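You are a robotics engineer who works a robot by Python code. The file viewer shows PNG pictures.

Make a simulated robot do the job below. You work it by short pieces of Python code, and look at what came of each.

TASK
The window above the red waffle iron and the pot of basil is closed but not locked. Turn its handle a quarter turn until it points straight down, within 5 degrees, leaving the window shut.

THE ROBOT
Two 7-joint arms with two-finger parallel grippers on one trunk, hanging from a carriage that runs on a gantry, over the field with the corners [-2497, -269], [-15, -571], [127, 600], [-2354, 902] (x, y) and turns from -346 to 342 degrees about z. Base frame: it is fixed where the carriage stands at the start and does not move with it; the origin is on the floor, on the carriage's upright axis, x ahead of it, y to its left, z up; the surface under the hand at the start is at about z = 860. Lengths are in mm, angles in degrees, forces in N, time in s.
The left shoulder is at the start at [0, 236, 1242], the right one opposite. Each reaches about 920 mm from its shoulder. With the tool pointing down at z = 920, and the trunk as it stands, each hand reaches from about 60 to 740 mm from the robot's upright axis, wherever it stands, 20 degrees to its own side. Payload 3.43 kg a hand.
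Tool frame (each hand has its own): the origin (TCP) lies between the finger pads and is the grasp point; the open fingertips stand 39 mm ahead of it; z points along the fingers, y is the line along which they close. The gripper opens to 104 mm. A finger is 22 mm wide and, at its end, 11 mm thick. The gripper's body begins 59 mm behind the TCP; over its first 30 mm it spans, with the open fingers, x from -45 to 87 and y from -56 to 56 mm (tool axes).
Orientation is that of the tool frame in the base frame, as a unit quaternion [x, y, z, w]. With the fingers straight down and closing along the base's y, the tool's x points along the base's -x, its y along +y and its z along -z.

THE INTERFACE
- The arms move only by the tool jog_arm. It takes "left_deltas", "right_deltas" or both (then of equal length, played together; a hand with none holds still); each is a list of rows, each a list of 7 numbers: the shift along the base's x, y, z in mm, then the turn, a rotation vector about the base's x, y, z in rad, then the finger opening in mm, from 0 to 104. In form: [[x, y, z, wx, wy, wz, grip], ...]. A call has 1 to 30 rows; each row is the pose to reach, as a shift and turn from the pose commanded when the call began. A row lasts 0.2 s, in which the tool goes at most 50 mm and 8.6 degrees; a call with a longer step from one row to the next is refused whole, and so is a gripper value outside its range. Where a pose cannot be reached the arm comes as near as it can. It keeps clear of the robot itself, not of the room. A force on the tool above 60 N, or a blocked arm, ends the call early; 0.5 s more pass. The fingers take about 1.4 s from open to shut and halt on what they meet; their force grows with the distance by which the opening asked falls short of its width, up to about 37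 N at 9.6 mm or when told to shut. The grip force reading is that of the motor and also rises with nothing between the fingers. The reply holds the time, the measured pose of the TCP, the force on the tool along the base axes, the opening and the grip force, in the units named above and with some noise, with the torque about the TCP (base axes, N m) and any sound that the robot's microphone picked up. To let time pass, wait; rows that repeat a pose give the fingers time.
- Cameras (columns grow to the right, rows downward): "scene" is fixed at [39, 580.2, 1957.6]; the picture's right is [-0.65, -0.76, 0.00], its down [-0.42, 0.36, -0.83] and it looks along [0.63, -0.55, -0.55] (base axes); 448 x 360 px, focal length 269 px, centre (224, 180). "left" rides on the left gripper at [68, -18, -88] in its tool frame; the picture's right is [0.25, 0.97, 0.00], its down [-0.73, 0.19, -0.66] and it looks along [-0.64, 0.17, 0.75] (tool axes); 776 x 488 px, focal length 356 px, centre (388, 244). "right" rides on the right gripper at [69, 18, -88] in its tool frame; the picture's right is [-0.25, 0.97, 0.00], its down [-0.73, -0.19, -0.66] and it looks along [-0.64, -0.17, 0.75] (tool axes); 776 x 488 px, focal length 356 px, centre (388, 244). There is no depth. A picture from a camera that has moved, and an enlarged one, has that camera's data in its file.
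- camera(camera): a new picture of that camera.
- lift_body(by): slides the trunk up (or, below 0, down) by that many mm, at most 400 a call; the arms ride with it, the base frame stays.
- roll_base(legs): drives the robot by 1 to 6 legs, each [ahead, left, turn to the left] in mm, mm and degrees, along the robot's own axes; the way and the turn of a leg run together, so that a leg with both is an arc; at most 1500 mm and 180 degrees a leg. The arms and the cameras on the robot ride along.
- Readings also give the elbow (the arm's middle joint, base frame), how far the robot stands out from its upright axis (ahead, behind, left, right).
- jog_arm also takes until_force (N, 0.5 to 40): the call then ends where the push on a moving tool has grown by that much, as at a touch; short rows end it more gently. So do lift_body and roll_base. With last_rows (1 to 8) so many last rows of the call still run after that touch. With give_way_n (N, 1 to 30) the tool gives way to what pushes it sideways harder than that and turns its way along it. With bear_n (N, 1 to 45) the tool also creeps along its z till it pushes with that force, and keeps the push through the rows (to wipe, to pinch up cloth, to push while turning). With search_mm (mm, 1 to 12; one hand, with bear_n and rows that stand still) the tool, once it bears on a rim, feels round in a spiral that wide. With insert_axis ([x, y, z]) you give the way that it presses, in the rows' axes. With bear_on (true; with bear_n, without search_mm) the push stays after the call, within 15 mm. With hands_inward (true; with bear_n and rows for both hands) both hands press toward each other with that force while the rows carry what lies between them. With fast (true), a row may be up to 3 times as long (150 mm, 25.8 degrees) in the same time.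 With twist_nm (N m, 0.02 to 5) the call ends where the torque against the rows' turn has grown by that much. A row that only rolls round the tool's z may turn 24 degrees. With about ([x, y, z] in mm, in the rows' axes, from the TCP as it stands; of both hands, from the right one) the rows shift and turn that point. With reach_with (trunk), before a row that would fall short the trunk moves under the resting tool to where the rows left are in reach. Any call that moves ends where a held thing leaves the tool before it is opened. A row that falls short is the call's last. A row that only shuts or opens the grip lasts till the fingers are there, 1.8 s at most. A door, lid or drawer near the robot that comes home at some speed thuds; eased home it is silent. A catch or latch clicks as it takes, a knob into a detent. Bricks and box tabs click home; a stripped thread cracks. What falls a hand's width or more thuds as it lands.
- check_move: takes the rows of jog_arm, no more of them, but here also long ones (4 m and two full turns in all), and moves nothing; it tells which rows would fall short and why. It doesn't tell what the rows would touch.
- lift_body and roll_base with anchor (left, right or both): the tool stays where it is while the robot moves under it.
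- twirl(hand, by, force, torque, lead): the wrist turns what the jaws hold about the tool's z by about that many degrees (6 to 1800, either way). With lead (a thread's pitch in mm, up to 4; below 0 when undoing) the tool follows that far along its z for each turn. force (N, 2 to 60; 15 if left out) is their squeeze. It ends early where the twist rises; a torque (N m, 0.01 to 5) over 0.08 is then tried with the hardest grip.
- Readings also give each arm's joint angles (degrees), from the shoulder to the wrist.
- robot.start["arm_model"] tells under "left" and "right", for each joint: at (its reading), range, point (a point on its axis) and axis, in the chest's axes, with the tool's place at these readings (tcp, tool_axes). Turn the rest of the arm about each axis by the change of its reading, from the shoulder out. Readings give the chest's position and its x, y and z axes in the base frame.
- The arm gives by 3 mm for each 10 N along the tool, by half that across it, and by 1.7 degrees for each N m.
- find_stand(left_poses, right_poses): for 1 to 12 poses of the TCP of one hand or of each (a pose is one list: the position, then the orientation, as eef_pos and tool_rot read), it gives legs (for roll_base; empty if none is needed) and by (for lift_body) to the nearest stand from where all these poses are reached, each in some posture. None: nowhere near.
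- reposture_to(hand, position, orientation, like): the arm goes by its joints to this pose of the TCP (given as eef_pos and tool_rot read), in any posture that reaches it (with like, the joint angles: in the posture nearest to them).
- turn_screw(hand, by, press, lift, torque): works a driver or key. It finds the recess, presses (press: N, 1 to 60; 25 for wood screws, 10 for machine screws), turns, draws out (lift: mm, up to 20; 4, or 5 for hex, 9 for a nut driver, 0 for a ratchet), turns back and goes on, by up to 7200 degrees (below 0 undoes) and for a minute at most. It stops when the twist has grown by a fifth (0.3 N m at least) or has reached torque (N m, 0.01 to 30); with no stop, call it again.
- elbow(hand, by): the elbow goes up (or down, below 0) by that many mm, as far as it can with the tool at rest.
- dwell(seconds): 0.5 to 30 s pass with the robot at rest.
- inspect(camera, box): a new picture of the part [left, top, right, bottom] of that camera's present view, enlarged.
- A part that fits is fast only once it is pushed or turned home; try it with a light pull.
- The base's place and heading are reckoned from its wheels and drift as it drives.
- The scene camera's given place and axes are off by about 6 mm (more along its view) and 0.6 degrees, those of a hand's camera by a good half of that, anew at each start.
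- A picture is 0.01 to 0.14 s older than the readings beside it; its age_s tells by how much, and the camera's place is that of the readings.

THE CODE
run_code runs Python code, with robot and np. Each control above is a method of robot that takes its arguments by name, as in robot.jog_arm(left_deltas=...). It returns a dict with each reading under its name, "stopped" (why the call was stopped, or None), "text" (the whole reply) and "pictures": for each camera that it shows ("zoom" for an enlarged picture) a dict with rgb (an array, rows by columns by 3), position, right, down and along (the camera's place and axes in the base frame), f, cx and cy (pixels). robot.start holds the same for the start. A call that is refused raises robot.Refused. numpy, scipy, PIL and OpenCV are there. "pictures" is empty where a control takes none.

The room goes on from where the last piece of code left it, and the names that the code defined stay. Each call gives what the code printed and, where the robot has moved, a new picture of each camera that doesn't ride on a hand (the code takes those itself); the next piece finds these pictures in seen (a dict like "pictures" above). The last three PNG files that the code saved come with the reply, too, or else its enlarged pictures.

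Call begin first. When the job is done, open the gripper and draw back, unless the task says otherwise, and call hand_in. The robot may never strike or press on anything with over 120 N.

Request:
begin()

```text
The code runs in /workdir/runs/start0.
time_s: 0.0
left_eef_pos: [498.6, 327.5, 1001.1]
left_tool_rot: [-0.001, 1.0, 0.001, 0.0]
left_force: [0.2, 0.1, 0.1]
left_moment: [-0.01, -0.03, 0.03]
left_opening: 103.8
left_grasp_force: 0.1
left_joint angles: [10.4, -3.5, 76.9, 44.6, 105.8, 163.9, 95.4]
left_elbow: [152.3, 262.6, 1072.3]
right_eef_pos: [446.5, -165.7, 1000.0]
right_tool_rot: [0.0, 1.0, 0.0, 0.0]
right_force: [0.0, -0.1, -0.3]
right_moment: [0.0, 0.01, 0.04]
right_opening: 104.1
right_grasp_force: 0.0
right_joint angles: [-8.9, -22.8, 92.0, 48.9, 105.8, 163.9, 114.7]
right_elbow: [98.3, -218.4, 1072.7]
trunk travel left (down, up): [-415.0, 225.0]
robot x, y, heading: [1.1, -4.1, -0.1]
stands out: [549.0, 137.0, 393.0, 317.0]
chest position: [-0.9, 1.1, 1241.9]
chest axes: [[1.0, 0.0, 0.0], [0.0, 1.0, 0.0], [0.0, 0.0, 1.0]]
at 0 s; pictures: scene
```

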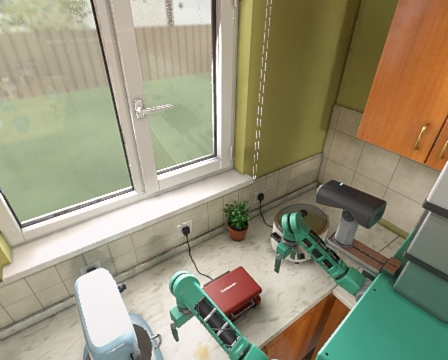

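```python
import json
print({k:v for k,v in robot.start.items() if k not in('pictures','text')})
from PIL import Image
r=robot.inspect(camera='scene',box=[110,75,200,140])
p=r['pictures']['zoom'];print({k:v for k,v in p.items() if k!='rgb'},p['rgb'].shape)
Image.fromarray(p['rgb']).save('z.png')
for c in('left','right'):
    r=robot.camera(camera=c);p=r['pictures'][c];Image.fromarray(p['rgb']).save(c+'.png');print({k:v for k,v in p.items() if k!='rgb'})
```

```text
{'stopped': None, 'time_s': 0.0, 'left_eef_pos': [498.6, 327.5, 1001.1], 'left_tool_rot': [-0.001, 1.0, 0.001, 0.0], 'left_force': [0.2, 0.1, 0.1], 'left_moment': [-0.01, -0.03, 0.03], 'left_opening': 103.8, 'left_grasp_force': 0.1, 'left_joint angles': [10.4, -3.5, 76.9, 44.6, 105.8, 163.9, 95.4], 'left_elbow': [152.3, 262.6, 1072.3], 'right_eef_pos': [446.5, -165.7, 1000.0], 'right_tool_rot': [0.0, 1.0, 0.0, 0.0], 'right_force': [0.0, -0.1, -0.3], 'right_moment': [0.0, 0.01, 0.04], 'right_opening': 104.1, 'right_grasp_force': 0.0, 'right_joint angles': [-8.9, -22.8, 92.0, 48.9, 105.8, 163.9, 114.7], 'right_elbow': [98.3, -218.4, 1072.7], 'trunk travel left (down, up)': [-415.0, 225.0], 'robot x, y, heading': [1.1, -4.1, -0.1], 'stands out': [549.0, 137.0, 393.0, 317.0], 'chest position': [-0.9, 1.1, 1241.9], 'chest axes': [[1.0, 0.0, 0.0], [0.0, 1.0, 0.0], [0.0, 0.0, 1.0]], 'arm_model': {'left': {'at': [10.41, -3.46, 76.91, 44.6, 105.83, 163.86, 95.4], 'range': [[-107.0, 107.0], [-66.0, 124.0], [-26.0, 95.0], [2.0, 147.0], [-164.0, 164.0], [-164.0, 164.0], [-172.0, 172.0]], 'point': [[0.0, 235.9, 102.8], [0.0, 235.9, 0.0], [-9.6, 234.1, -161.4], [153.4, 264.1, -171.5], [275.3, 286.5, -147.9], [497.6, 327.3, -27.5], [497.6, 327.3, -97.5]], 'axis': [[0.0, 0.0, 1.0], [0.1807, -0.9835, 0.0], [0.1807, -0.9835, 0.0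], [0.1807, -0.9835, 0.0], [-0.868, -0.1594, -0.4703], [-0.8621, 0.0818, 0.5], [-0.0002, 0.0001, 1.0]], 'slides': [False, False, False, False, False, False, False], 'tcp': [497.7, 327.3, -242.0], 'tool_axes': [[-1.0, 0.0003, -0.0002], [0.0003, 1.0, -0.0001], [0.0002, -0.0001, -1.0]]}, 'right': {'at': [-8.9, -22.79, 91.97, 48.86, 105.82, 163.86, 114.71], 'range': [[-107.0, 107.0], [-66.0, 124.0], [-26.0, 95.0], [2.0, 147.0], [-164.0, 164.0], [-164.0, 164.0], [-172.0, 172.0]], 'point': [[0.0, -235.9, 102.8], [0.0, -235.9, 0.0], [-61.9, -245.6, -149.1], [100.6, -220.2, -171.5], [223.1, -201.0, -147.9], [446.4, -166.0, -27.5], [446.4, -166.0, -97.5]], 'axis': [[0.0, 0.0, -1.0], [0.1546, -0.988, 0.0], [0.1546, -0.988, 0.0], [0.1546, -0.988, 0.0], [0.872, 0.1365, 0.4701], [0.7866, 0.362, -0.5002], [0.0, -0.0001, -1.0]], 'slides': [False, False, False, False, False, False, False], 'tcp': [446.4, -166.0, -242.0], 'tool_axes': [[-1.0, 0.0, 0.0], [0.0, 1.0, -0.0001], [0.0, -0.0001, -1.0]]}}}
{'position': array([  39. ,  580.2, 1957.6]), 'right': array([-0.6548, -0.7558,  0.    ]), 'down': array([-0.4183,  0.3624, -0.8329]), 'along': array([ 0.6295, -0.5454, -0.5535]), 'f': 1339.9, 'cx': 567.5, 'cy': 540.9, 'age_s': 0.077} (360, 448, 3)
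{'position': array([ 428.7,  308.8, 1087.3]), 'right': array([-2.515e-01,  9.679e-01,  4.000e-04]), 'down': array([0.7306, 0.1896, 0.6559]), 'along': array([ 0.6348,  0.1653, -0.7549]), 'f': 355.7, 'cx': 388.0, 'cy': 244.0, 'age_s': 0.023}
{'position': array([ 376.9, -148.3, 1086.8]), 'right': array([2.539e-01, 9.672e-01, 1.000e-04]), 'down': array([ 0.7289, -0.1914,  0.6574]), 'along': array([ 0.6359, -0.1668, -0.7536]), 'f': 355.7, 'cx': 388.0, 'cy': 244.0, 'age_s': 0.032}
at 0 s; pictures: z.png, left.png, right.png
```

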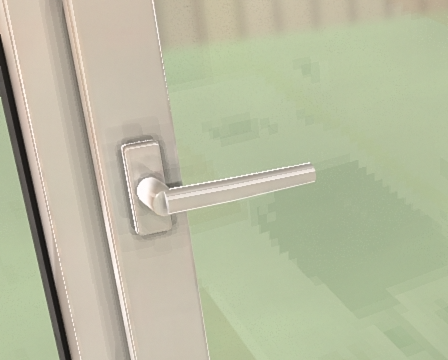

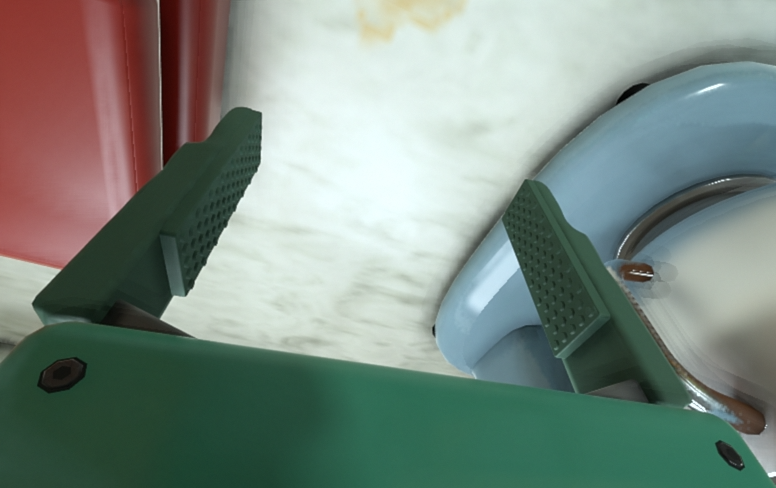

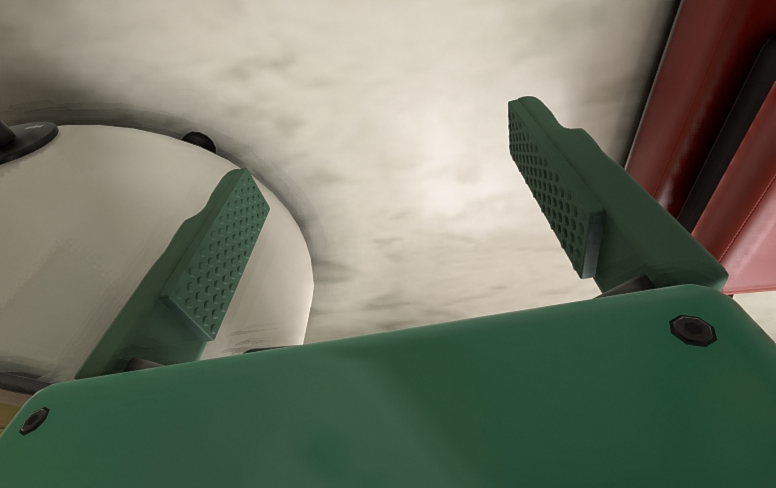

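```python
from scipy.spatial.transform import Rotation as R
def ray(p,u,v):
    d=p['along']+p['right']*(u-p['cx'])/p['f']+p['down']*(v-p['cy'])/p['f'];return np.array(p['position']),d/np.linalg.norm(d)
def proj(p,X):
    d=np.array(X)-p['position'];z=d@p['along'];return np.array([p['cx']+p['f']*(d@p['right'])/z,p['cy']+p['f']*(d@p['down'])/z])
def onz(p,u,v,z):
    o,d=ray(p,u,v);return o+d*(z-o[2])/d[2]
S0=robot.camera(camera='scene')['pictures']['scene']
Z0=robot.inspect(camera='scene',box=[120,85,185,137])['pictures']['zoom']
Image.fromarray(S0['rgb']).resize((1344,1080),Image.LANCZOS).save('s.png')
Image.fromarray(Z0['rgb']).resize((896,720),Image.LANCZOS).save('z.png')
for uv in[(5,335),(100,287),(185,250),(320,180),(335,290),(270,340),(237,240)]:
    print(uv,onz(S0,*uv,860).round())
```

```text
(5, 335) [1018.  876.  860.]
(100, 287) [988. 514. 860.]
(185, 250) [916.  93. 860.]
(320, 180) [  824. -1036.   860.]
(335, 290) [ 271. -290.  860.]
(270, 340) [321. 100. 860.]
(237, 240) [ 788. -164.  860.]
at 0 s; pictures: s.png, z.png
```

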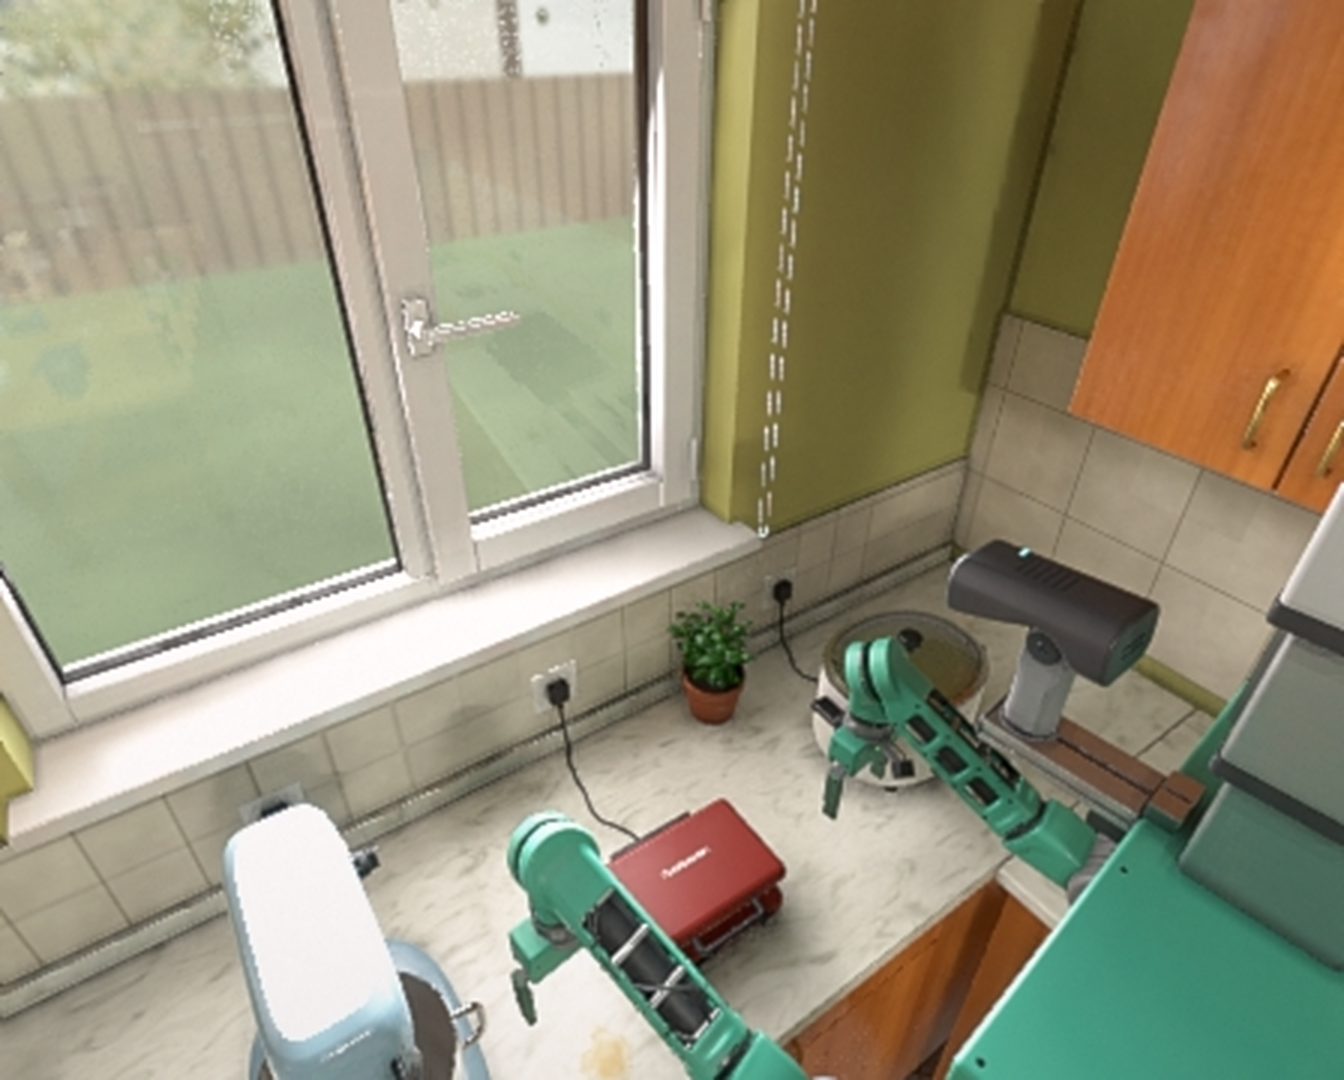

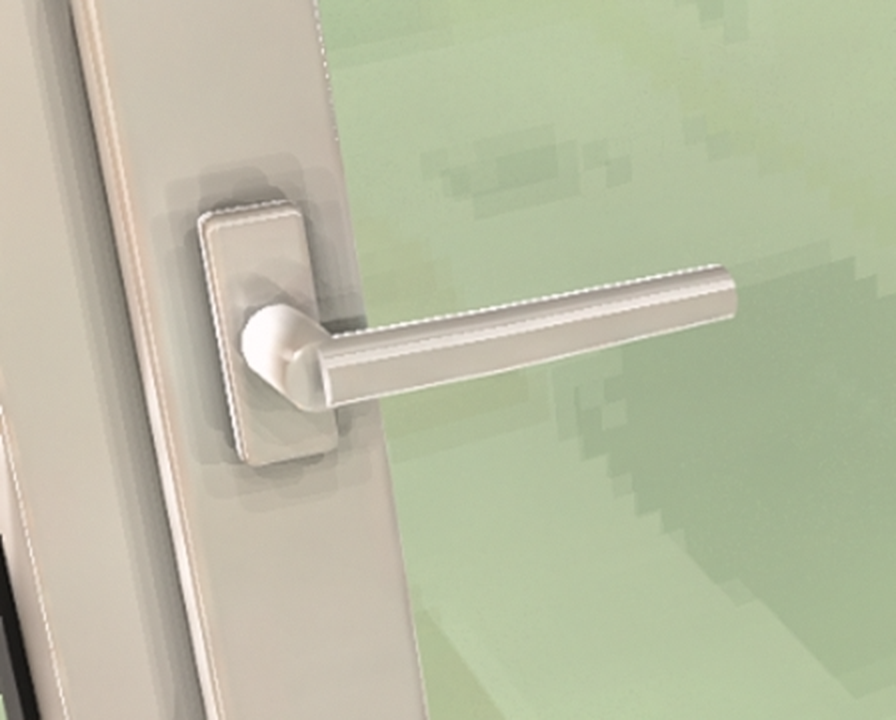

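```python
def show(r):
    for k in r:
        if k not in('pictures','text'): print(k,':',r[k])
st=robot.lift_body(by=215);show(st)
a=np.radians(-6.94);n=np.array([np.cos(a),np.sin(a),0]);L=np.array([-np.sin(a),np.cos(a),0]);U=np.array([0,0,1.])
o,d=ray(Z0,155,185)
for D in(940,980,1020): print(D,(o+d*(D-o@n)/(d@n)).round())
H=o+d*(980-o@n)/(d@n)
def frame(x,z):
    z=np.array(z,float);z/=np.linalg.norm(z);x=np.array(x,float);x-=z*(x@z);x/=np.linalg.norm(x);return R.from_matrix(np.c_[x,np.cross(z,x),z])
def arc(H,sx,rad=60,angs=(0,30,60,90)):
    out=[]
    for t in angs:
        Q=R.from_rotvec(n*np.radians(t))
        out.append(list(H+Q.apply(-L*rad))+list((Q*frame(sx*L,n)).as_quat()))
    return out
for hand in('left','right'):
    for sx in(1,-1):
        r=robot.find_stand(**{hand+'_poses':arc(H,sx)});print(hand,sx,r['text'])
```

```text
stopped : None
time_s : 3.2
left_eef_pos : [498.1, 327.2, 1213.0]
left_tool_rot : [-0.001, 1.0, 0.001, 0.0]
left_force : [-0.2, -0.2, 0.8]
left_moment : [0.0, 0.01, -0.04]
left_opening : 103.8
left_grasp_force : 0.1
left_joint angles : [10.4, -3.7, 79.1, 42.5, 106.5, 163.2, 96.1]
left_elbow : [152.5, 264.7, 1285.7]
right_eef_pos : [446.2, -166.5, 1214.4]
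right_tool_rot : [0.0, 1.0, 0.0, 0.0]
right_force : [0.1, -0.2, -0.2]
right_moment : [-0.03, 0.02, -0.01]
right_opening : 104.1
right_grasp_force : 0.0
right_joint angles : [-8.9, -23.2, 94.2, 46.9, 106.4, 163.2, 115.3]
right_elbow : [98.9, -220.2, 1284.9]
trunk travel left (down, up) : [-630.0, 10.0]
robot x, y, heading : [1.1, -4.1, -0.1]
stands out : [550.0, 139.0, 393.0, 317.0]
chest position : [0.7, -0.1, 1452.4]
chest axes : [[1.0, 0.0, 0.0], [0.0, 1.0, 0.0], [0.0, 0.0, 1.0]]
940 [ 968.  174. 1617.]
980 [1006.  157. 1603.]
1020 [1045.  140. 1589.]
left 1 legs: [[52.0, -19.5, 0.0], [0.0, 0.0, -60.0]]
by: 0.0
left -1 legs: [[52.0, -19.5, 0.0], [0.0, 0.0, -60.0]]
by: 0.0
right 1 legs: [[68.1, 112.3, 0.0], [0.0, 0.0, 60.0]]
by: 0.0
right -1 legs: [[68.1, 112.3, 0.0], [0.0, 0.0, 60.0]]
by: 0.0
at 3 s; pictures: scene
```

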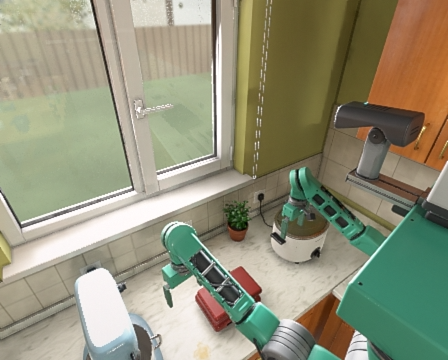

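```python
AM=robot.start['arm_model']
def fk(h,q,full=False):
    m=AM[h];Rr=np.eye(3);t=np.zeros(3);pts=[]
    for i in range(7):
        p=np.array(m['point'][i]);ax=np.array(m['axis'][i]);ax=ax/np.linalg.norm(ax)
        pts.append(Rr@p+t)
        Q=R.from_rotvec(ax*np.radians(q[i]-m['at'][i])).as_matrix()
        t=t+Rr@(p-Q@p);Rr=Rr@Q
    P=Rr@np.array(m['tcp'])+t;A=Rr@np.array(m['tool_axes']).T
    return (P,A,pts) if full else (P,A)
P,A=fk('left',st['left_joint angles']);print(P+st['chest position'])
def pose(h,s=None):
    s=s or st;return np.array(s[h+'_eef_pos']),R.from_quat(s[h+'_tool_rot'])
def rows_to(h,P,Q,grip,step=35,astep=6.5):
    p,q=pose(h);dp=np.array(P)-p;w=(Q*q.inv()).as_rotvec()
    N=int(max(1,np.ceil(np.linalg.norm(dp)/step),np.ceil(np.degrees(np.linalg.norm(w))/astep)))
    return [[*map(float,dp*k/N),*map(float,w*k/N),float(grip)] for k in range(1,N+1)]
def brief(r,h='left'):
    print('stopped',r['stopped'],'| t',r['time_s'],'| pos',r[h+'_eef_pos'],'rot',r[h+'_tool_rot'],'F',r[h+'_force'],'M',r[h+'_moment'],'open',r[h+'_opening'],'gf',r[h+'_grasp_force'],'q',r[h+'_joint angles'],'elbow',r[h+'_elbow'],{k:v for k,v in r.items() if 'sound' in k or 'mean' in k or 'heard' in k})
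def go(h,P,Q,grip,step=35,astep=6.5,**kw):
    global st
    rows=rows_to(h,P,Q,grip,step,astep)
    st=robot.jog_arm(**{h+'_deltas':rows},**kw);brief(st,h);return st
def snap(c,name=None):
    p=robot.camera(camera=c)['pictures'][c]
    if name: Image.fromarray(p['rgb']).save(name)
    return p
print(robot.check_move(left_deltas=rows_to('left',[620,260,1480],frame(-U,n),104))['text'])
print(robot.check_move(right_deltas=rows_to('right',[300,-180,1214],pose('right')[1],104))['text'])
def tri(obs):
    A=np.zeros((3,3));b=np.zeros(3)
    for p,u,v in obs:
        o,d=ray(p,u,v);M=np.eye(3)-np.outer(d,d);A+=M;b+=M@o
    X=np.linalg.solve(A,b);return X,[(proj(p,X)-(u,v)).round(1).tolist() for p,u,v in obs]
```

```text
[ 498.42554177  326.95162614 1215.17145348]
left hand would fall short: row 11, 12, 13, 14 (row 11: joint 5 at its end (1 is at the shoulder); short by 4.0 mm and 1.0 degrees; another posture of the arm reaches the last pose; with reach_with the robot looks for a place from which the rows are in reach)
right hand would fall short: row 1, 2, 3, 4, 5 (row 1: joint 3, 6 at its end (1 is at the shoulder); short by 19.0 mm and 0.0 degrees; no clear posture reaches the last pose from here; it does with the tool turned by [11.0, -11.0, 0.0] degrees about the base axes; with reach_with the robot looks for a place from which the rows are in reach)
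at 3 s; pictures: scene
```

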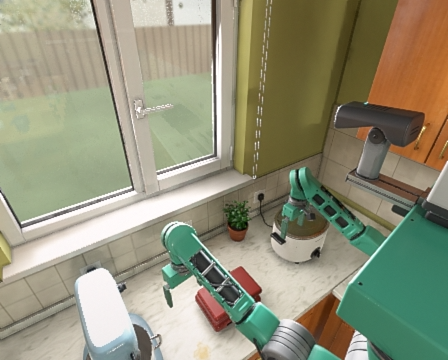

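```python
from scipy.optimize import least_squares
def ik(h,P,Q,q0,chest,yaw,w=0.02,marg=3):
    C=R.from_euler('z',yaw,degrees=True).as_matrix();rg=np.array(AM[h]['range'],float)
    Pl=C.T@(np.array(P)-chest);Al=C.T@Q.as_matrix();q0=np.clip(q0,rg[:,0]+marg+.01,rg[:,1]-marg-.01)
    def f(q):
        p,A=fk(h,q);return np.r_[p-Pl,R.from_matrix(A@Al.T).as_rotvec()*300,(q-q0)*w]
    s=least_squares(f,q0,bounds=(rg[:,0]+marg,rg[:,1]-marg),max_nfev=60)
    return s.x,np.linalg.norm(s.fun[:6])
np.set_printoptions(suppress=True,precision=2,linewidth=160)
import time;t0=time.time()
for h,xy,yaw in[('left',(52,-20),-60),('left',(62,70),-55),('left',(68,120),-45),('right',(75,180),55)]:
  for sx in(1,-1):
    for seed in([50,50,30,40,60,60,0],[50,50,30,40,-60,-60,0],[50,50,30,40,100,-60,0],[50,50,30,40,-100,60,0]):
        q=np.array(seed,float);qs=[];es=[]
        for ps in arc(H-n*15,sx,80,(45,0,45,90)):
            q,e=ik(h,ps[:3],R.from_quat(ps[3:]),q,np.array([*xy,1452]),yaw);qs.append(q);es.append(e)
        if max(es)<2: print(h,xy,yaw,sx,qs[1].round(),qs[3].round())
print(time.time()-t0)
```

```text
left (52, -20) -60 -1 [ 61.  23.  77.  34.  25. -52.  96.] [ 69.  18.  63.  49.  38. -50.  -6.]
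left (52, -20) -60 -1 [ 61.  31.  53.  58.  26. -60. 100.] [ 69.  27.  41.  67.  37. -55.  -1.]
left (52, -20) -60 -1 [ 61.  32.  50.  60.  26. -61. 101.] [ 69.  28.  38.  69.  37. -56.  -0.]
left (52, -20) -60 -1 [ 61.  23.  78.  33.  25. -52.  96.] [ 69.  18.  64.  48.  38. -49.  -6.]
left (62, 70) -55 1 [ 44.  37.  42.  63.  11. -61. -70.] [  53.   33.   27.   79.   21.  -57. -169.]
left (62, 70) -55 -1 [ 44.  28.  66.  42.   9. -54. 108.] [ 53.  18.  60.  53.  20. -49.   7.]
left (62, 70) -55 -1 [ 44.  34.  49.  57.  11. -59. 109.] [ 53.  25.  43.  67.  21. -53.   9.]
left (62, 70) -55 -1 [ 44.  37.  41.  64.  11. -61. 110.] [ 53.  29.  36.  73.  21. -55.  10.]
left (62, 70) -55 -1 [ 44.  25.  79.  27.   7. -49. 107.] [ 53.  13.  74.  39.  19. -43.   5.]
left (68, 120) -45 1 [ 26.  48.  31.  60. 149.  58.  85.] [ 34.  37.  27.  70. 161.  52. -10.]
left (68, 120) -45 1 [ 26.  43.  42.  50.  -2. -55. -64.] [  34.   31.   42.   59.    7.  -49. -163.]
left (68, 120) -45 1 [ 26.  41.  49.  44. 149.  53.  88.] [ 34.  36.  29.  69. 161.  52. -10.]
left (68, 120) -45 -1 [ 26.  43.  42.  51.  -2. -55. 116.] [ 34.  31.  42.  60.   7. -49.  17.]
left (68, 120) -45 -1 [ 26.  47.  32.  59.  -0. -57. 116.] [ 34.  35.  31.  68.   8. -51.  17.]
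left (68, 120) -45 -1 [ 26.  37.  69.  21.  -7. -45. 117.] [ 34.  21.  75.  27.   3. -38.  15.]
right (75, 180) 55 1 [ 48.  29.  53.  60. 146.  63. -97.] [ 40.  28.  39.  69. 135.  58.   5.]
right (75, 180) 55 1 [ 48.  20.  80.  34. 146.  54. -90.] [ 40.  18.  63.  49. 134.  52.  11.]
right (75, 180) 55 -1 [ 48.  27.  58.  55.  -1. -61. -63.] [ 40.  23.  50.  60. -16. -56.  37.]
right (75, 180) 55 -1 [ 48.  31.  49.  63.   0. -64. -63.] [ 40.  27.  42.  67. -15. -58.  36.]
right (75, 180) 55 -1 [ 48.  37.  37.  72.   2. -67. -63.] [ 40.  32.  30.  75. -13. -60.  35.]
right (75, 180) 55 -1 [ 48.  20.  85.  28.  -6. -52. -62.] [ 40.  15.  73.  38. -22. -49.  40.]
6.314877271652222
at 3 s; pictures: none, as the robot has not moved
```

```python
rows=rows_to('left',[620,260,1480],frame(-U,n),104)[:9]
st=robot.jog_arm(left_deltas=rows);brief(st)
st=robot.roll_base(legs=[[0,0,-30]]);print(st['text'])
```

```text
stopped None | t 5.9 | pos [576.3, 283.2, 1386.8] rot [0.028, 0.875, -0.027, 0.482] F [0.3, 0.0, 0.1] M [0.02, 0.02, 0.02] open 103.8 gf 0.1 q [9.2, 1.3, 49.6, 93.7, 158.4, 106.4, 139.4] elbow [153.0, 262.2, 1213.5] {}
time_s: 7.9
left_eef_pos: [641.9, -44.2, 1386.0]
left_tool_rot: [0.255, 0.838, -0.151, 0.458]
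left_force: [0.2, 0.2, 0.3]
left_moment: [-0.02, 0.01, -0.02]
left_opening: 103.8
left_grasp_force: 0.0
left_joint angles: [9.1, 1.5, 49.6, 93.6, 158.3, 106.4, 139.4]
left_elbow: [262.0, 147.0, 1217.9]
right_eef_pos: [303.1, -366.2, 1215.4]
right_tool_rot: [0.259, 0.966, 0.0, 0.0]
right_force: [-0.1, 0.0, -0.3]
right_moment: [-0.02, -0.03, 0.01]
right_opening: 104.1
right_grasp_force: 0.0
right_joint angles: [-8.9, -23.2, 94.9, 46.3, 106.1, 163.6, 115.0]
right_elbow: [-23.1, -239.5, 1287.7]
trunk travel left (down, up): [-623.0, 17.0]
robot x, y, heading: [1.4, 2.1, -30.0]
stands out: [621.0, 139.0, 362.0, 317.0]
chest position: [0.3, -0.5, 1449.1]
chest axes: [[0.8658, -0.5004, 0.0], [0.5004, 0.8658, 0.0], [0.0, 0.0, 1.0]]
at 8 s; pictures: scene
```

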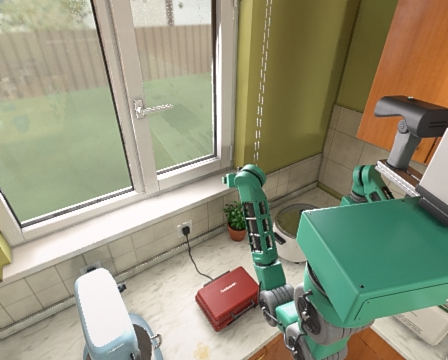

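```python
snap('right','right.png');snap('left','left.png')
p=robot.inspect(camera='scene',box=[270,130,448,360])['pictures']['zoom'];Image.fromarray(p['rgb']).resize((p['rgb'].shape[1]*2,p['rgb'].shape[0]*2),Image.LANCZOS).save('z.png')
```

```text
at 8 s; pictures: right.png, left.png, z.png
```

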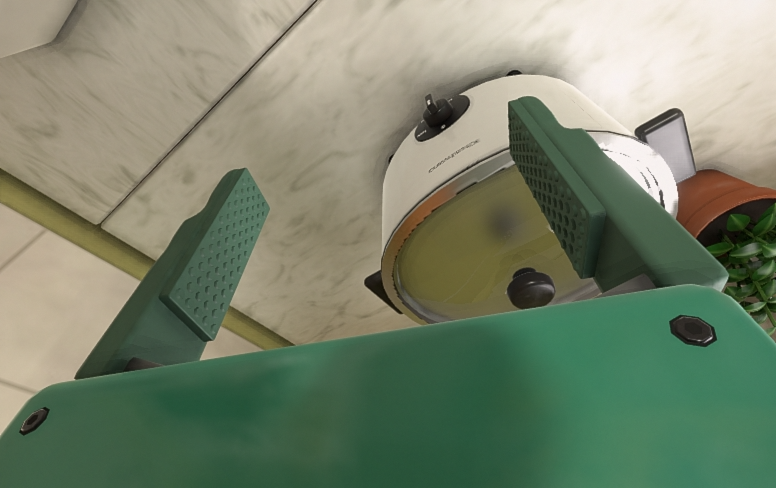

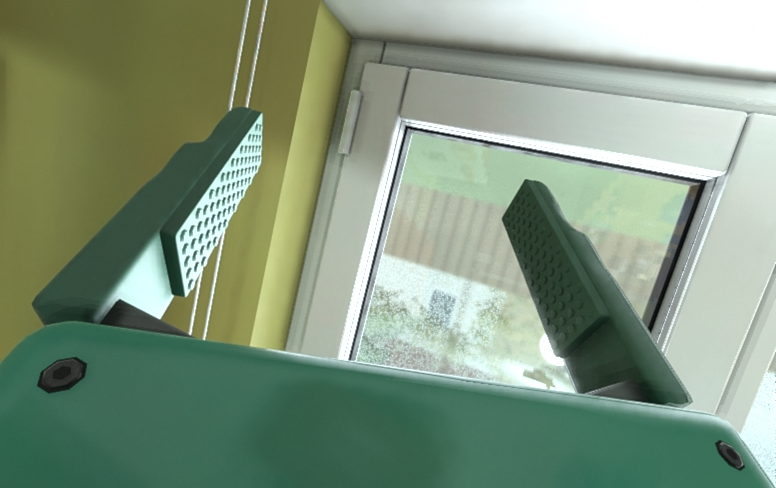

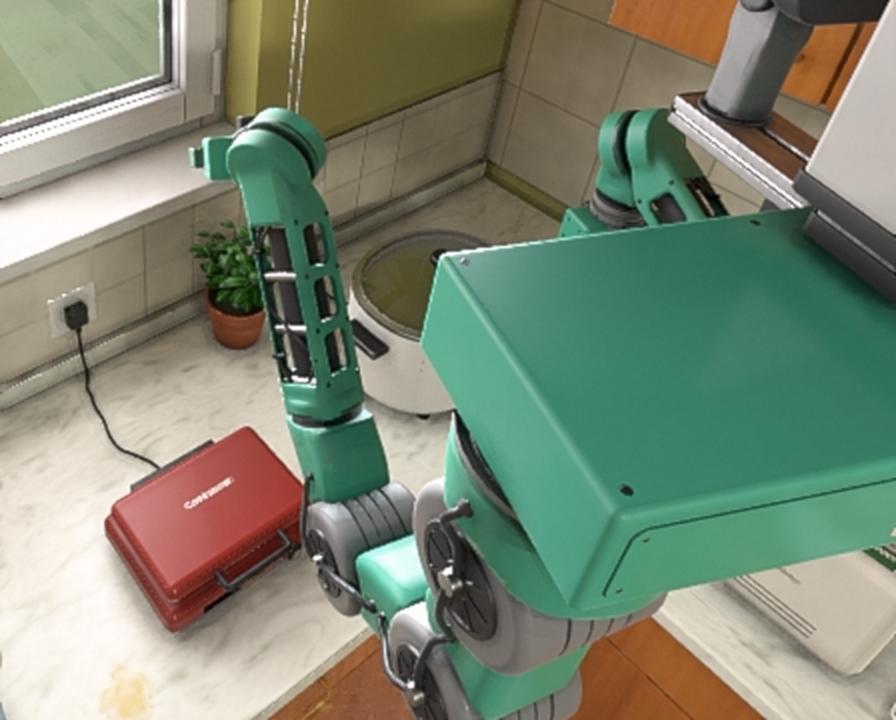

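```python
pr=snap('right');S=seen['scene']
for uv in[(52,41),(0,58),(78,0),(100,225),(0,178)]:print(uv,onz(pr,*uv,860).round())
for uv in[(438,345),(448,335),(400,313)]:print(uv,onz(S,*uv,860).round())
p,q=pose('right');f=np.array(st['chest axes'])[:,0];print(f)
ax=np.cross(U,f)
for dz,tilt in((80,20),(120,30),(120,45)):
    print(robot.check_move(right_deltas=rows_to('right',p+U*dz,R.from_rotvec(-ax*np.radians(tilt))*q,104))['text'])
p=robot.inspect(camera='scene',box=[380,280,448,360])['pictures']['zoom'];Image.fromarray(p['rgb']).resize((p['rgb'].shape[1]*2,p['rgb'].shape[0]*2),Image.LANCZOS).save('z.png')
```

```text
(52, 41) [  56. -642.  860.]
(0, 58) [  19. -703.  860.]
(78, 0) [  64. -580.  860.]
(100, 225) [ 179. -882.  860.]
(0, 178) [  51. -891.  860.]
(438, 345) [-113. -373.  860.]
(448, 335) [-127. -446.  860.]
(400, 313) [  33. -399.  860.]
[0.87 0.5  0.  ]
every row is in reach
every row is in reach
every row is in reach
at 8 s; pictures: scene, z.png
```

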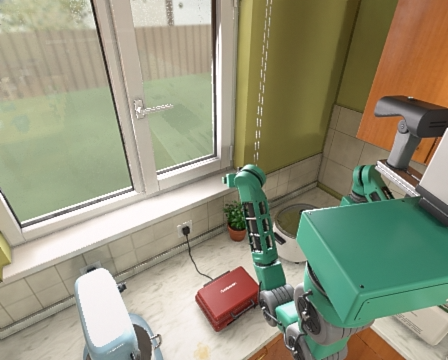

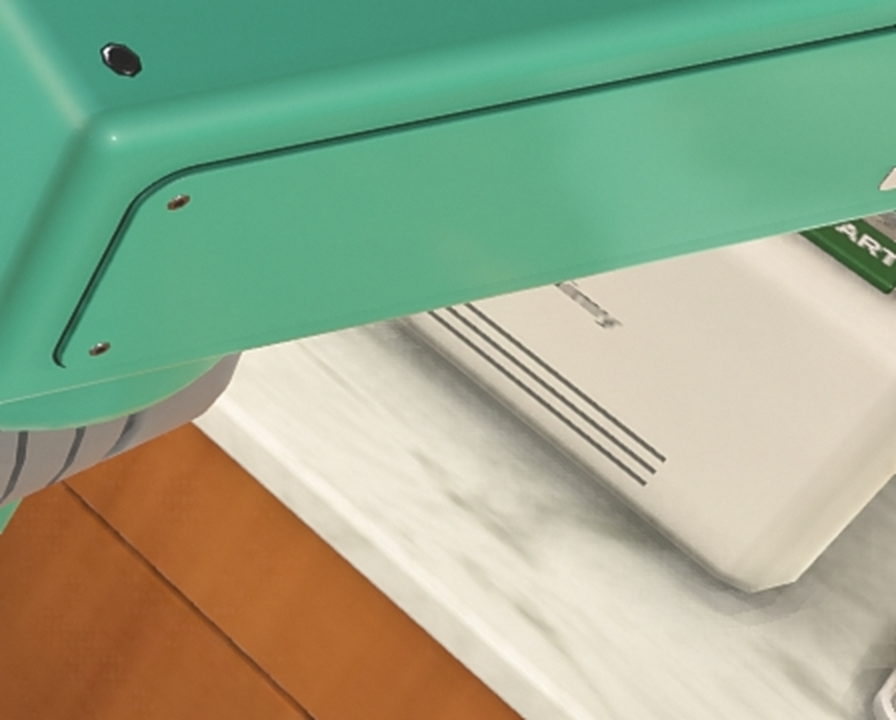

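```python
p,q=pose('right')
go('right',p+U*80,R.from_rotvec(-ax*np.radians(20))*q,104)
x,y,hd=st['robot x, y, heading'];dv=R.from_euler('z',-hd,degrees=True).apply([59-x,70-y,0])
st=robot.roll_base(legs=[[float(dv[0]),float(dv[1]),0],[0,0,-25]]);print(st['text'])
```

```text
stopped None | t 9.3 | pos [303.1, -367.4, 1295.1] rot [0.256, 0.951, 0.125, 0.123] F [-0.3, 0.8, 0.4] M [-0.01, 0.0, 0.0] open 104.1 gf 0.1 q [-0.7, -24.1, 93.8, 60.7, 124.5, 165.0, 116.8] elbow [-31.5, -254.6, 1280.1] {}
time_s: 11.8
left_eef_pos: [621.9, -243.5, 1386.2]
left_tool_rot: [0.432, 0.762, -0.248, 0.414]
left_force: [-1.0, 0.4, -0.2]
left_moment: [-0.01, 0.01, -0.03]
left_opening: 103.8
left_grasp_force: 0.2
left_joint angles: [9.1, 1.5, 49.6, 93.6, 158.3, 106.4, 139.4]
left_elbow: [357.6, 91.8, 1216.1]
right_eef_pos: [176.1, -393.1, 1294.6]
right_tool_rot: [0.456, 0.872, 0.094, 0.148]
right_force: [-0.5, 0.1, -0.3]
right_moment: [0.0, 0.01, -0.01]
right_opening: 104.1
right_grasp_force: 0.0
right_joint angles: [-0.7, -24.1, 93.7, 60.7, 124.5, 165.0, 116.7]
right_elbow: [-77.1, -146.5, 1280.9]
trunk travel left (down, up): [-623.0, 17.0]
robot x, y, heading: [56.6, 71.2, -55.2]
stands out: [621.0, 136.0, 362.0, 308.0]
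chest position: [59.6, 69.1, 1450.1]
chest axes: [[0.5711, -0.8209, 0.0], [0.8209, 0.5711, 0.0], [0.0, 0.0, 1.0]]
at 12 s; pictures: scene
```

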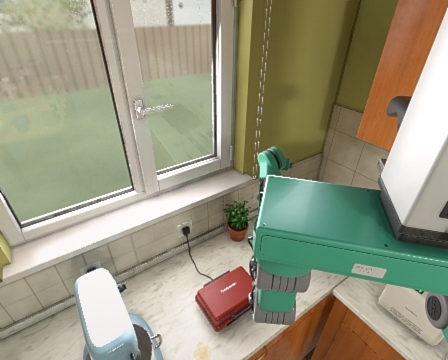

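```python
def chest(): 
    return np.array(st['chest position']),st['robot x, y, heading'][2]
def wfk(h,q):
    c,y=chest();C=R.from_euler('z',y,degrees=True).as_matrix();P,A,pts=fk(h,q,True);return C@P+c,C@A,[C@p+c for p in pts]
q0=np.array(st['left_joint angles'])
for P,Q in(([740,150,1480],frame(-U,n)),([760,120,1600],frame(-L,n)),([800,100,1600],frame(-L,n))):
    q,e=ik('left',P,Q,np.array([44,10,60,80,10,-57,60.]),*chest());print(P,q,e)
    for t in np.linspace(0,1,7):
        p,A,pts=wfk('left',q0+(q-q0)*t);print('   ',p.round(),A[:,2],pts[5].round(),pts[3].round())
```

```text
[740, 150, 1480] [ 49.39 -23.77  52.75 119.43  20.17 -68.62  18.15] 0.010021947173619731
    [ 622. -244. 1387.] [ 0.42 -0.74 -0.53] [ 532.  -86. 1502.] [ 360.   93. 1216.]
    [ 750. -106. 1466.] [ 0.94 -0.31 -0.13] [ 548.  -39. 1495.] [ 359.  117. 1207.]
    [ 753.   22. 1578.] [0.91 0.06 0.41] [ 558.    9. 1490.] [ 354.  139. 1199.]
    [ 691.   58. 1655.] [0.61 0.01 0.79] [ 559.   55. 1485.] [ 345.  159. 1192.]
    [ 665.   29. 1652.] [ 0.51 -0.33  0.79] [ 554.   99. 1482.] [ 332.  176. 1186.]
    [ 705.   37. 1577.] [ 0.75 -0.48  0.45] [ 543.  139. 1480.] [ 317.  190. 1182.]
    [ 740.  150. 1480.] [ 0.99 -0.12 -0.  ] [ 527.  176. 1480.] [ 299.  199. 1179.]
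[760, 120, 1600] [ 44.05  -8.76  74.36  94.86  19.64 -83.63 115.6 ] 0.00853578014965566
    [ 622. -244. 1387.] [ 0.42 -0.74 -0.53] [ 532.  -86. 1502.] [ 360.   93. 1216.]
    [ 751. -116. 1505.] [ 0.94 -0.32 -0.06] [ 548.  -46. 1519.] [ 369.  106. 1222.]
    [ 741.   -0. 1649.] [0.85 0.03 0.53] [ 559.   -6. 1536.] [ 377.  119. 1229.]
    [ 668.   19. 1740.] [ 0.48 -0.07  0.87] [ 564.   34. 1553.] [ 382.  133. 1236.]
    [ 647.  -23. 1741.] [ 0.39 -0.45  0.8 ] [ 563.   73. 1569.] [ 386.  148. 1243.]
    [ 708.  -11. 1677.] [ 0.7  -0.57  0.43] [ 558.  111. 1585.] [ 389.  162. 1250.]
    [ 760.  120. 1600.] [ 0.99 -0.12  0.  ] [ 547.  146. 1600.] [ 389.  177. 1258.]
[800, 100, 1600] [ 42.06  -1.52  71.5   86.92  15.77 -79.26 115.13] 0.007774532673198101
    [ 622. -244. 1387.] [ 0.42 -0.74 -0.53] [ 532.  -86. 1502.] [ 360.   93. 1216.]
    [ 755. -122. 1501.] [ 0.94 -0.32 -0.08] [ 552.  -53. 1519.] [ 372.  102. 1224.]
    [ 754.  -11. 1643.] [0.87 0.03 0.5 ] [ 568.  -18. 1535.] [ 382.  113. 1233.]
    [ 691.    5. 1735.] [ 0.52 -0.06  0.85] [ 580.   18. 1552.] [ 392.  125. 1242.]
    [ 677.  -38. 1739.] [ 0.42 -0.43  0.8 ] [ 587.   54. 1568.] [ 399.  138. 1250.]
    [ 742.  -29. 1676.] [ 0.71 -0.56  0.43] [ 589.   91. 1584.] [ 405.  152. 1259.]
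    [ 800.  100. 1600.] [ 0.99 -0.12  0.  ] [ 587.  126. 1600.] [ 410.  167. 1268.]
at 12 s; pictures: none, as the robot has not moved
```

```python
try:
    st=robot.reposture_to(hand='left',position=[740,150,1480],orientation=frame(-U,n).as_quat().tolist(),like=[49,-20,53,115,20,-68,18]);brief(st)
    V1=snap('left','left.png')
except robot.Refused as e: print(e)
```

```text
stopped None | t 16.8 | pos [740.4, 149.6, 1480.9] rot [0.044, 0.704, -0.043, 0.707] F [0.0, -0.4, -0.2] M [0.0, 0.0, 0.01] open 103.8 gf 0.2 q [49.5, -24.0, 52.2, 119.5, 20.1, -67.5, 17.6] elbow [297.9, 199.5, 1179.6] {}
at 17 s; pictures: scene, left.png
```

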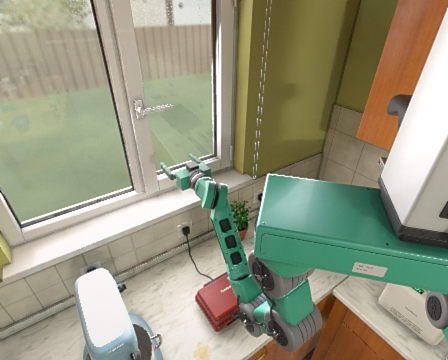

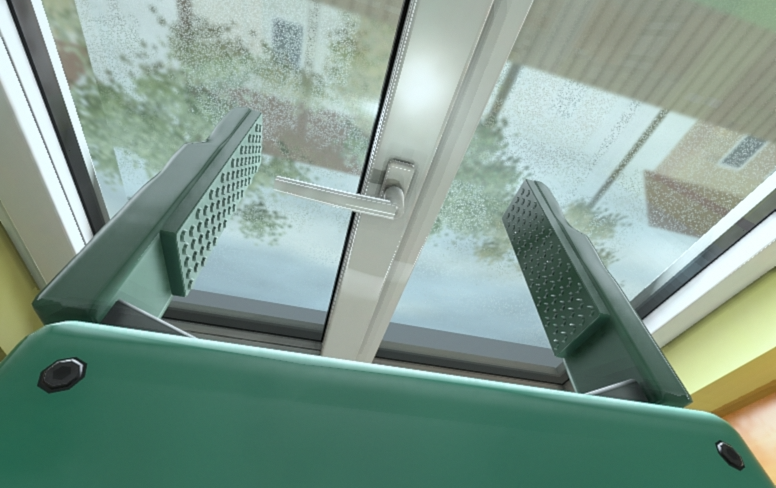

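```python
def zoom(c,box,name=None):
    p=robot.inspect(camera=c,box=[int(b) for b in box])['pictures']['zoom']
    if name: Image.fromarray(p['rgb']).save(name)
    return p
Z1=zoom('left',[260,135,440,248],'z1.png');print(Z1['rgb'].shape,Z1['f'])
print(tri([(Z0,328/2,377/2),(V1,394,210)]),tri([(Z0,734/2,292/2),(V1,275,184)]))
```

```text
(488, 776, 3) 1533.5
(array([ 959.58,  168.91, 1618.67]), [[6.5, -4.2], [3.8, -0.9]]) (array([ 945.98,   49.15, 1618.43]), [[9.1, -2.5], [5.5, -0.8]])
at 17 s; pictures: z1.png
```

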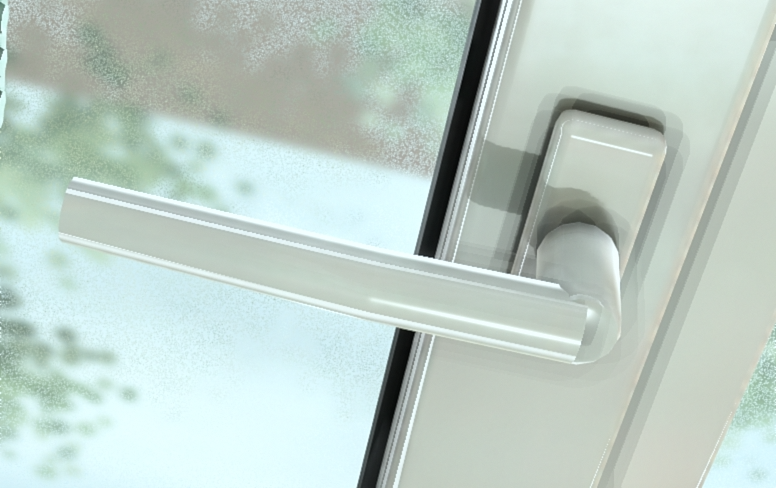

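```python
go('left',[850,130,1570],frame(-U,n),104)
V2=snap('left','v2.png')
go('left',[850,100,1618],frame(-L,n),104)
V3=snap('left','v3.png')
```

```text
stopped None | t 18.4 | pos [850.8, 128.1, 1568.4] rot [0.041, 0.707, -0.046, 0.704] F [0.0, -0.3, -0.3] M [0.03, -0.03, 0.0] open 103.8 gf 0.1 q [48.2, 5.6, 58.5, 87.8, 20.4, -73.0, 20.7] elbow [427.1, 181.1, 1254.2] {}
stopped None | t 21.7 | pos [848.2, 101.9, 1618.9] rot [-0.468, 0.533, -0.527, 0.469] F [0.8, -0.4, 0.5] M [-0.05, 0.0, 0.03] open 103.8 gf 0.1 q [44.2, 10.7, 66.6, 77.4, 17.2, -76.7, 113.2] elbow [444.9, 166.2, 1293.1] {}
at 22 s; pictures: scene, v2.png, v3.png
```

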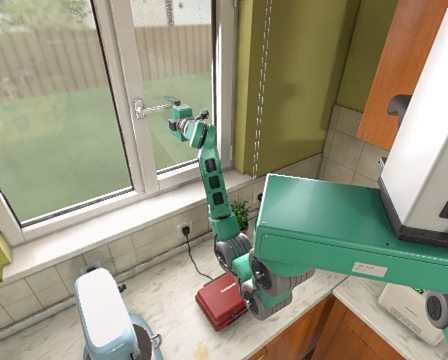

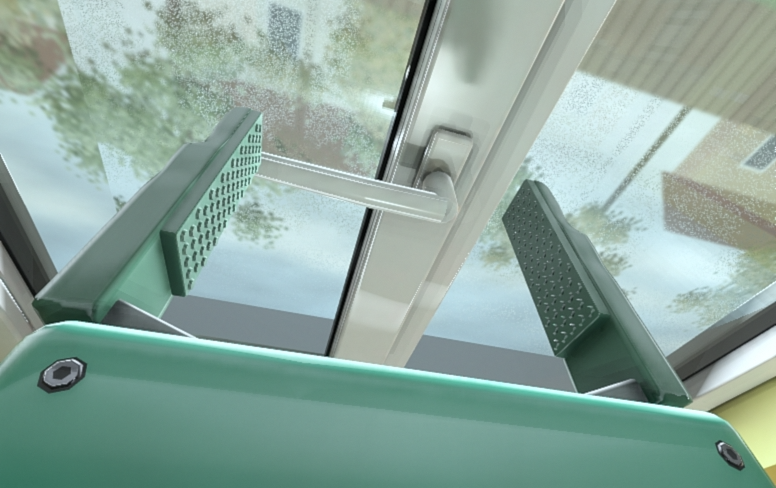

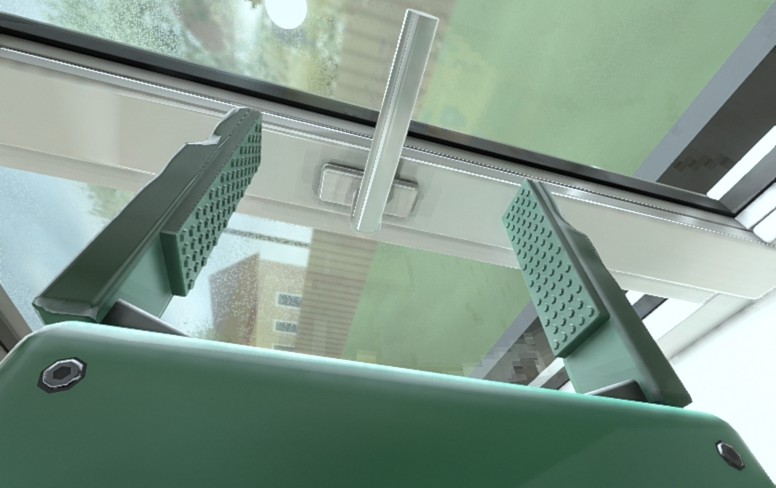

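```python
Z3=zoom('left',[290,140,450,241],'z3.png')
Z3t=zoom('left',[340,0,500,101],'z3t.png')
Image.fromarray(V2['rgb'][115:235,380:500]).resize((840,840),Image.BICUBIC).save('c2.png')
```

```text
at 22 s; pictures: z3.png, z3t.png, c2.png
```

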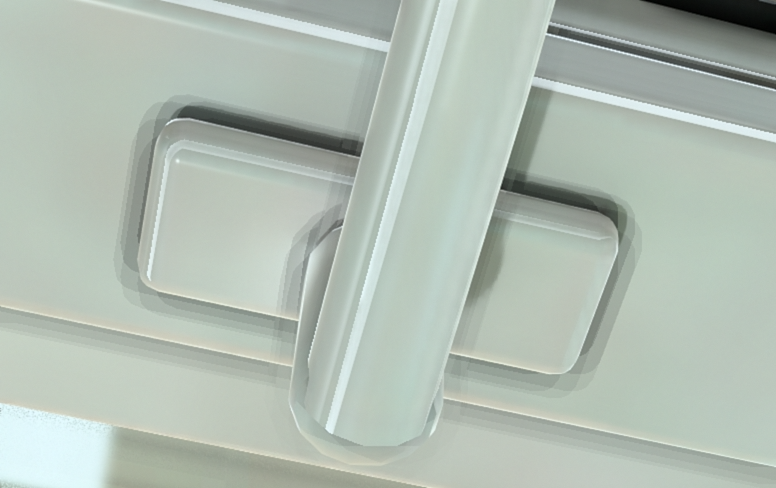

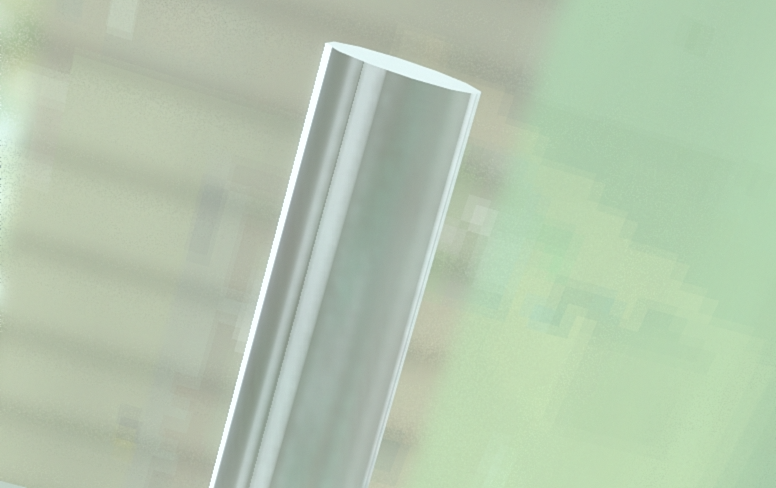

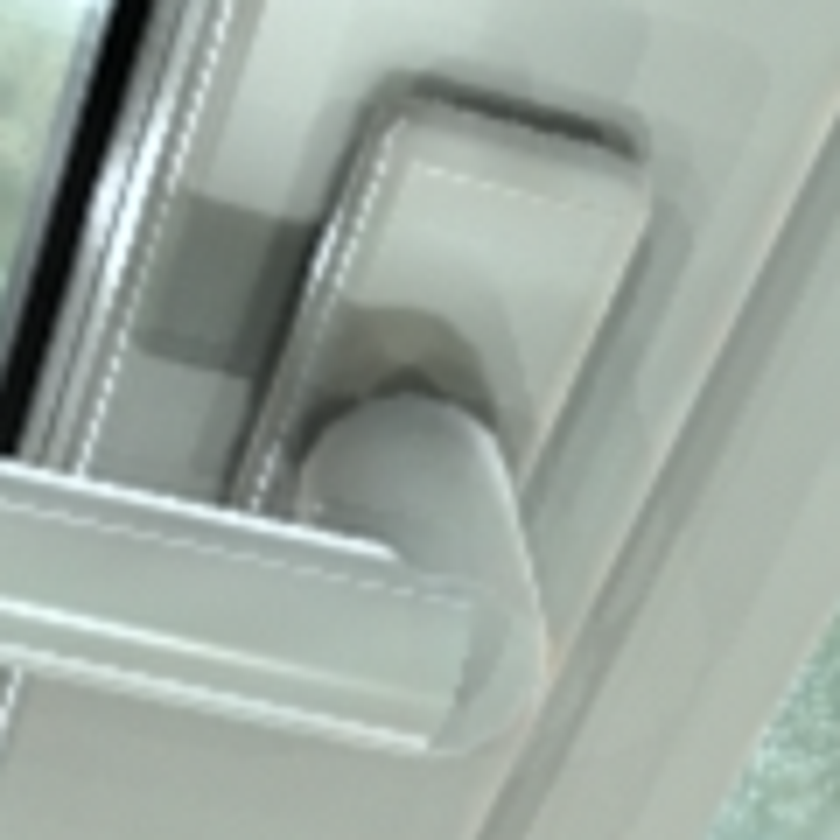

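```python
W=np.array([n,L,U])
def T(name,obs):
    X,res=tri(obs);print(name,X.round(1),'nLU',(W@X).round(1),res);return X
hub=T('neck front',[(Z1,580,328),(V2,442.9,210),(Z3,366,405)])
tip=T('tip',[(Z1,68,207),(Z3t,403,68)])
c1=T('plate base corner',[(Z1,562,110),(V2,435.7,128.1),(Z3,620,215)])
c2=T('plate front corner',[(Z1,660,155),(V2,472.1,144.3),(Z3,568,377)])
def onn(p,u,v,D):
    o,d=ray(p,u,v);return o+d*(D-o@n)/(d@n)
D=tip@n
print('tip edges',W@onn(Z3t,327,44,D),W@onn(Z3t,480,93,D))
for uv in[(160,140),(143,285),(568,377),(618,235)]:print(W@onn(Z3,*uv,c2@n))
for uv in[(290,400),(441,410),(366,464)]:print(W@onn(Z3,*uv,hub@n))
# finger geometry in the tool frame
p,q=pose('left')
for uv,ys in[((262,113),-52),((261,165),-52),((176,233),-52),((187,295),-52),((528,181),52),((503,216),52),((601,315),52),((558,358),52)]:
    o,d=ray(V3,*uv);o=q.inv().apply(o-p);d=q.inv().apply(d);print(uv,(o+d*(ys-o[1])/d[1]).round(1))
```

```text
neck front [ 949.7  164.7 1615. ] nLU [ 922.8  278.2 1615. ] [[-3.0, -2.1], [-1.2, -2.4], [-11.3, 14.3]]
tip [ 938.3   45.9 1613.8] nLU [ 925.9  158.9 1613.8] [[-5.0, -3.0], [-8.4, 12.7]]
plate base corner [ 987.2  146.7 1581.3] nLU [ 962.3  264.9 1581.3] [[-3.6, -3.4], [-1.9, -2.5], [-13.7, 16.2]]
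plate front corner [ 981.6  171.9 1582.3] nLU [ 953.7  289.3 1582.3] [[-3.7, -3.8], [-1.2, -2.0], [-11.4, 13.6]]
tip edges [ 925.86  157.71 1620.53] [ 925.86  157.86 1605.88]
[ 953.68  260.99 1647.46]
[ 953.68  285.44 1646.74]
[ 953.68  286.31 1581.38]
[ 953.68  260.08 1581.61]
[ 922.82  277.1  1623.95]
[ 922.82  273.83 1604.15]
[ 922.82  285.44 1611.89]
(262, 113) [  2.1 -52.   54.7]
(261, 165) [-22.5 -52.   55.7]
(176, 233) [  2.5 -52.  -22. ]
(187, 295) [-21.1 -52.  -21.6]
(528, 181) [13.1 52.  28.9]
(503, 216) [-5.9 52.  31.6]
(601, 315) [ 12.5  52.  -33.1]
(558, 358) [ -6.8  52.  -33.6]
at 22 s; pictures: none, as the robot has not moved
```

```python
def corr(p,x):
    C=np.c_[p['right'],p['down'],p['along']];C2=C@R.from_rotvec(np.radians(x[3:6])).as_matrix()
    return dict(p,position=np.array(p['position'])+C@x[:3],right=C2[:,0],down=C2[:,1],along=C2[:,2])
ZA=zoom('left',[140,90,290,310]);ZB=zoom('left',[480,160,630,380])
im=Image.new('RGB',(ZA['rgb'].shape[1]*2,ZA['rgb'].shape[0]));im.paste(Image.fromarray(ZA['rgb']),(0,0));im.paste(Image.fromarray(ZB['rgb']),(ZA['rgb'].shape[1],0));im.save('f.png');print(ZA['rgb'].shape,ZA['f'],ZA['cx'],ZA['cy'])
p3,q3=pose('left')
OBS=[[(Z1,580,328),(V2,442.9,210),(Z3,366,405)],[(Z1,68,207),(Z3t,403,68)],[(Z1,562,110),(V2,435.7,128.1),(Z3,620,215)],[(Z1,660,155),(V2,472.1,144.3),(Z3,568,377)]]
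FO=[((262,113),1,-1,0),((261,165),-1,-1,0),((176,233),1,-1,1),((187,295),-1,-1,1),((528,181),1,1,0),((503,216),-1,1,0),((601,315),1,1,1),((558,358),-1,1,1)]
def res(x):
    r=list(x[:3]/3)+list(x[3:6]/.35)
    for i,ob in enumerate(OBS):
        for p,u,v in ob: r+=list((proj(corr(p,x),x[10+3*i:13+3*i])-(u,v))*356/p['f']/1.0)
    for uv,sx,sy,k in FO:
        X=p3+q3.apply([sx*x[6],sy*x[7],x[8+k]]);r+=list((proj(corr(V3,x),X)-uv)/2.0)
    r+=[(x[7]-52)/1,(x[8]-38)/2]
    return np.array(r)
s=least_squares(res,np.r_[np.zeros(6),10,52,39,-30,hub,tip,c1,c2]);CX=s.x[:6]
print(s.x[:10],s.cost);print(s.fun.round(1))
for i in range(4):print(W@s.x[10+3*i:13+3*i])
```

```text
(488, 776, 3) 789.0 771.7 341.6
[ -4.44  -1.6   -0.86  -0.09   0.28  -0.25  10.25  52.02  37.86 -29.45] 6.560471954720783
[-1.5 -0.5 -0.3 -0.3  0.8 -0.7  0.1  0.5  0.1 -0.2  0.1 -0.2  1.1  0.7  0.4 -0.4  0.1 -0.1 -0.3 -0.2 -0.3  0.4  0.  -0.2  0.   0.2  0.1 -0.1 -0.1 -0.1 -0.5
 -0.9  0.2  0.6 -0.4  0.4 -0.8 -0.6 -0.2  1.5  0.3 -0.2 -0.3 -1.   0.  -0.1]
[ 925.58  276.79 1617.26]
[ 929.37  157.43 1617.2 ]
[ 965.76  263.28 1583.07]
[ 957.1   287.91 1583.99]
at 22 s; pictures: f.png
```

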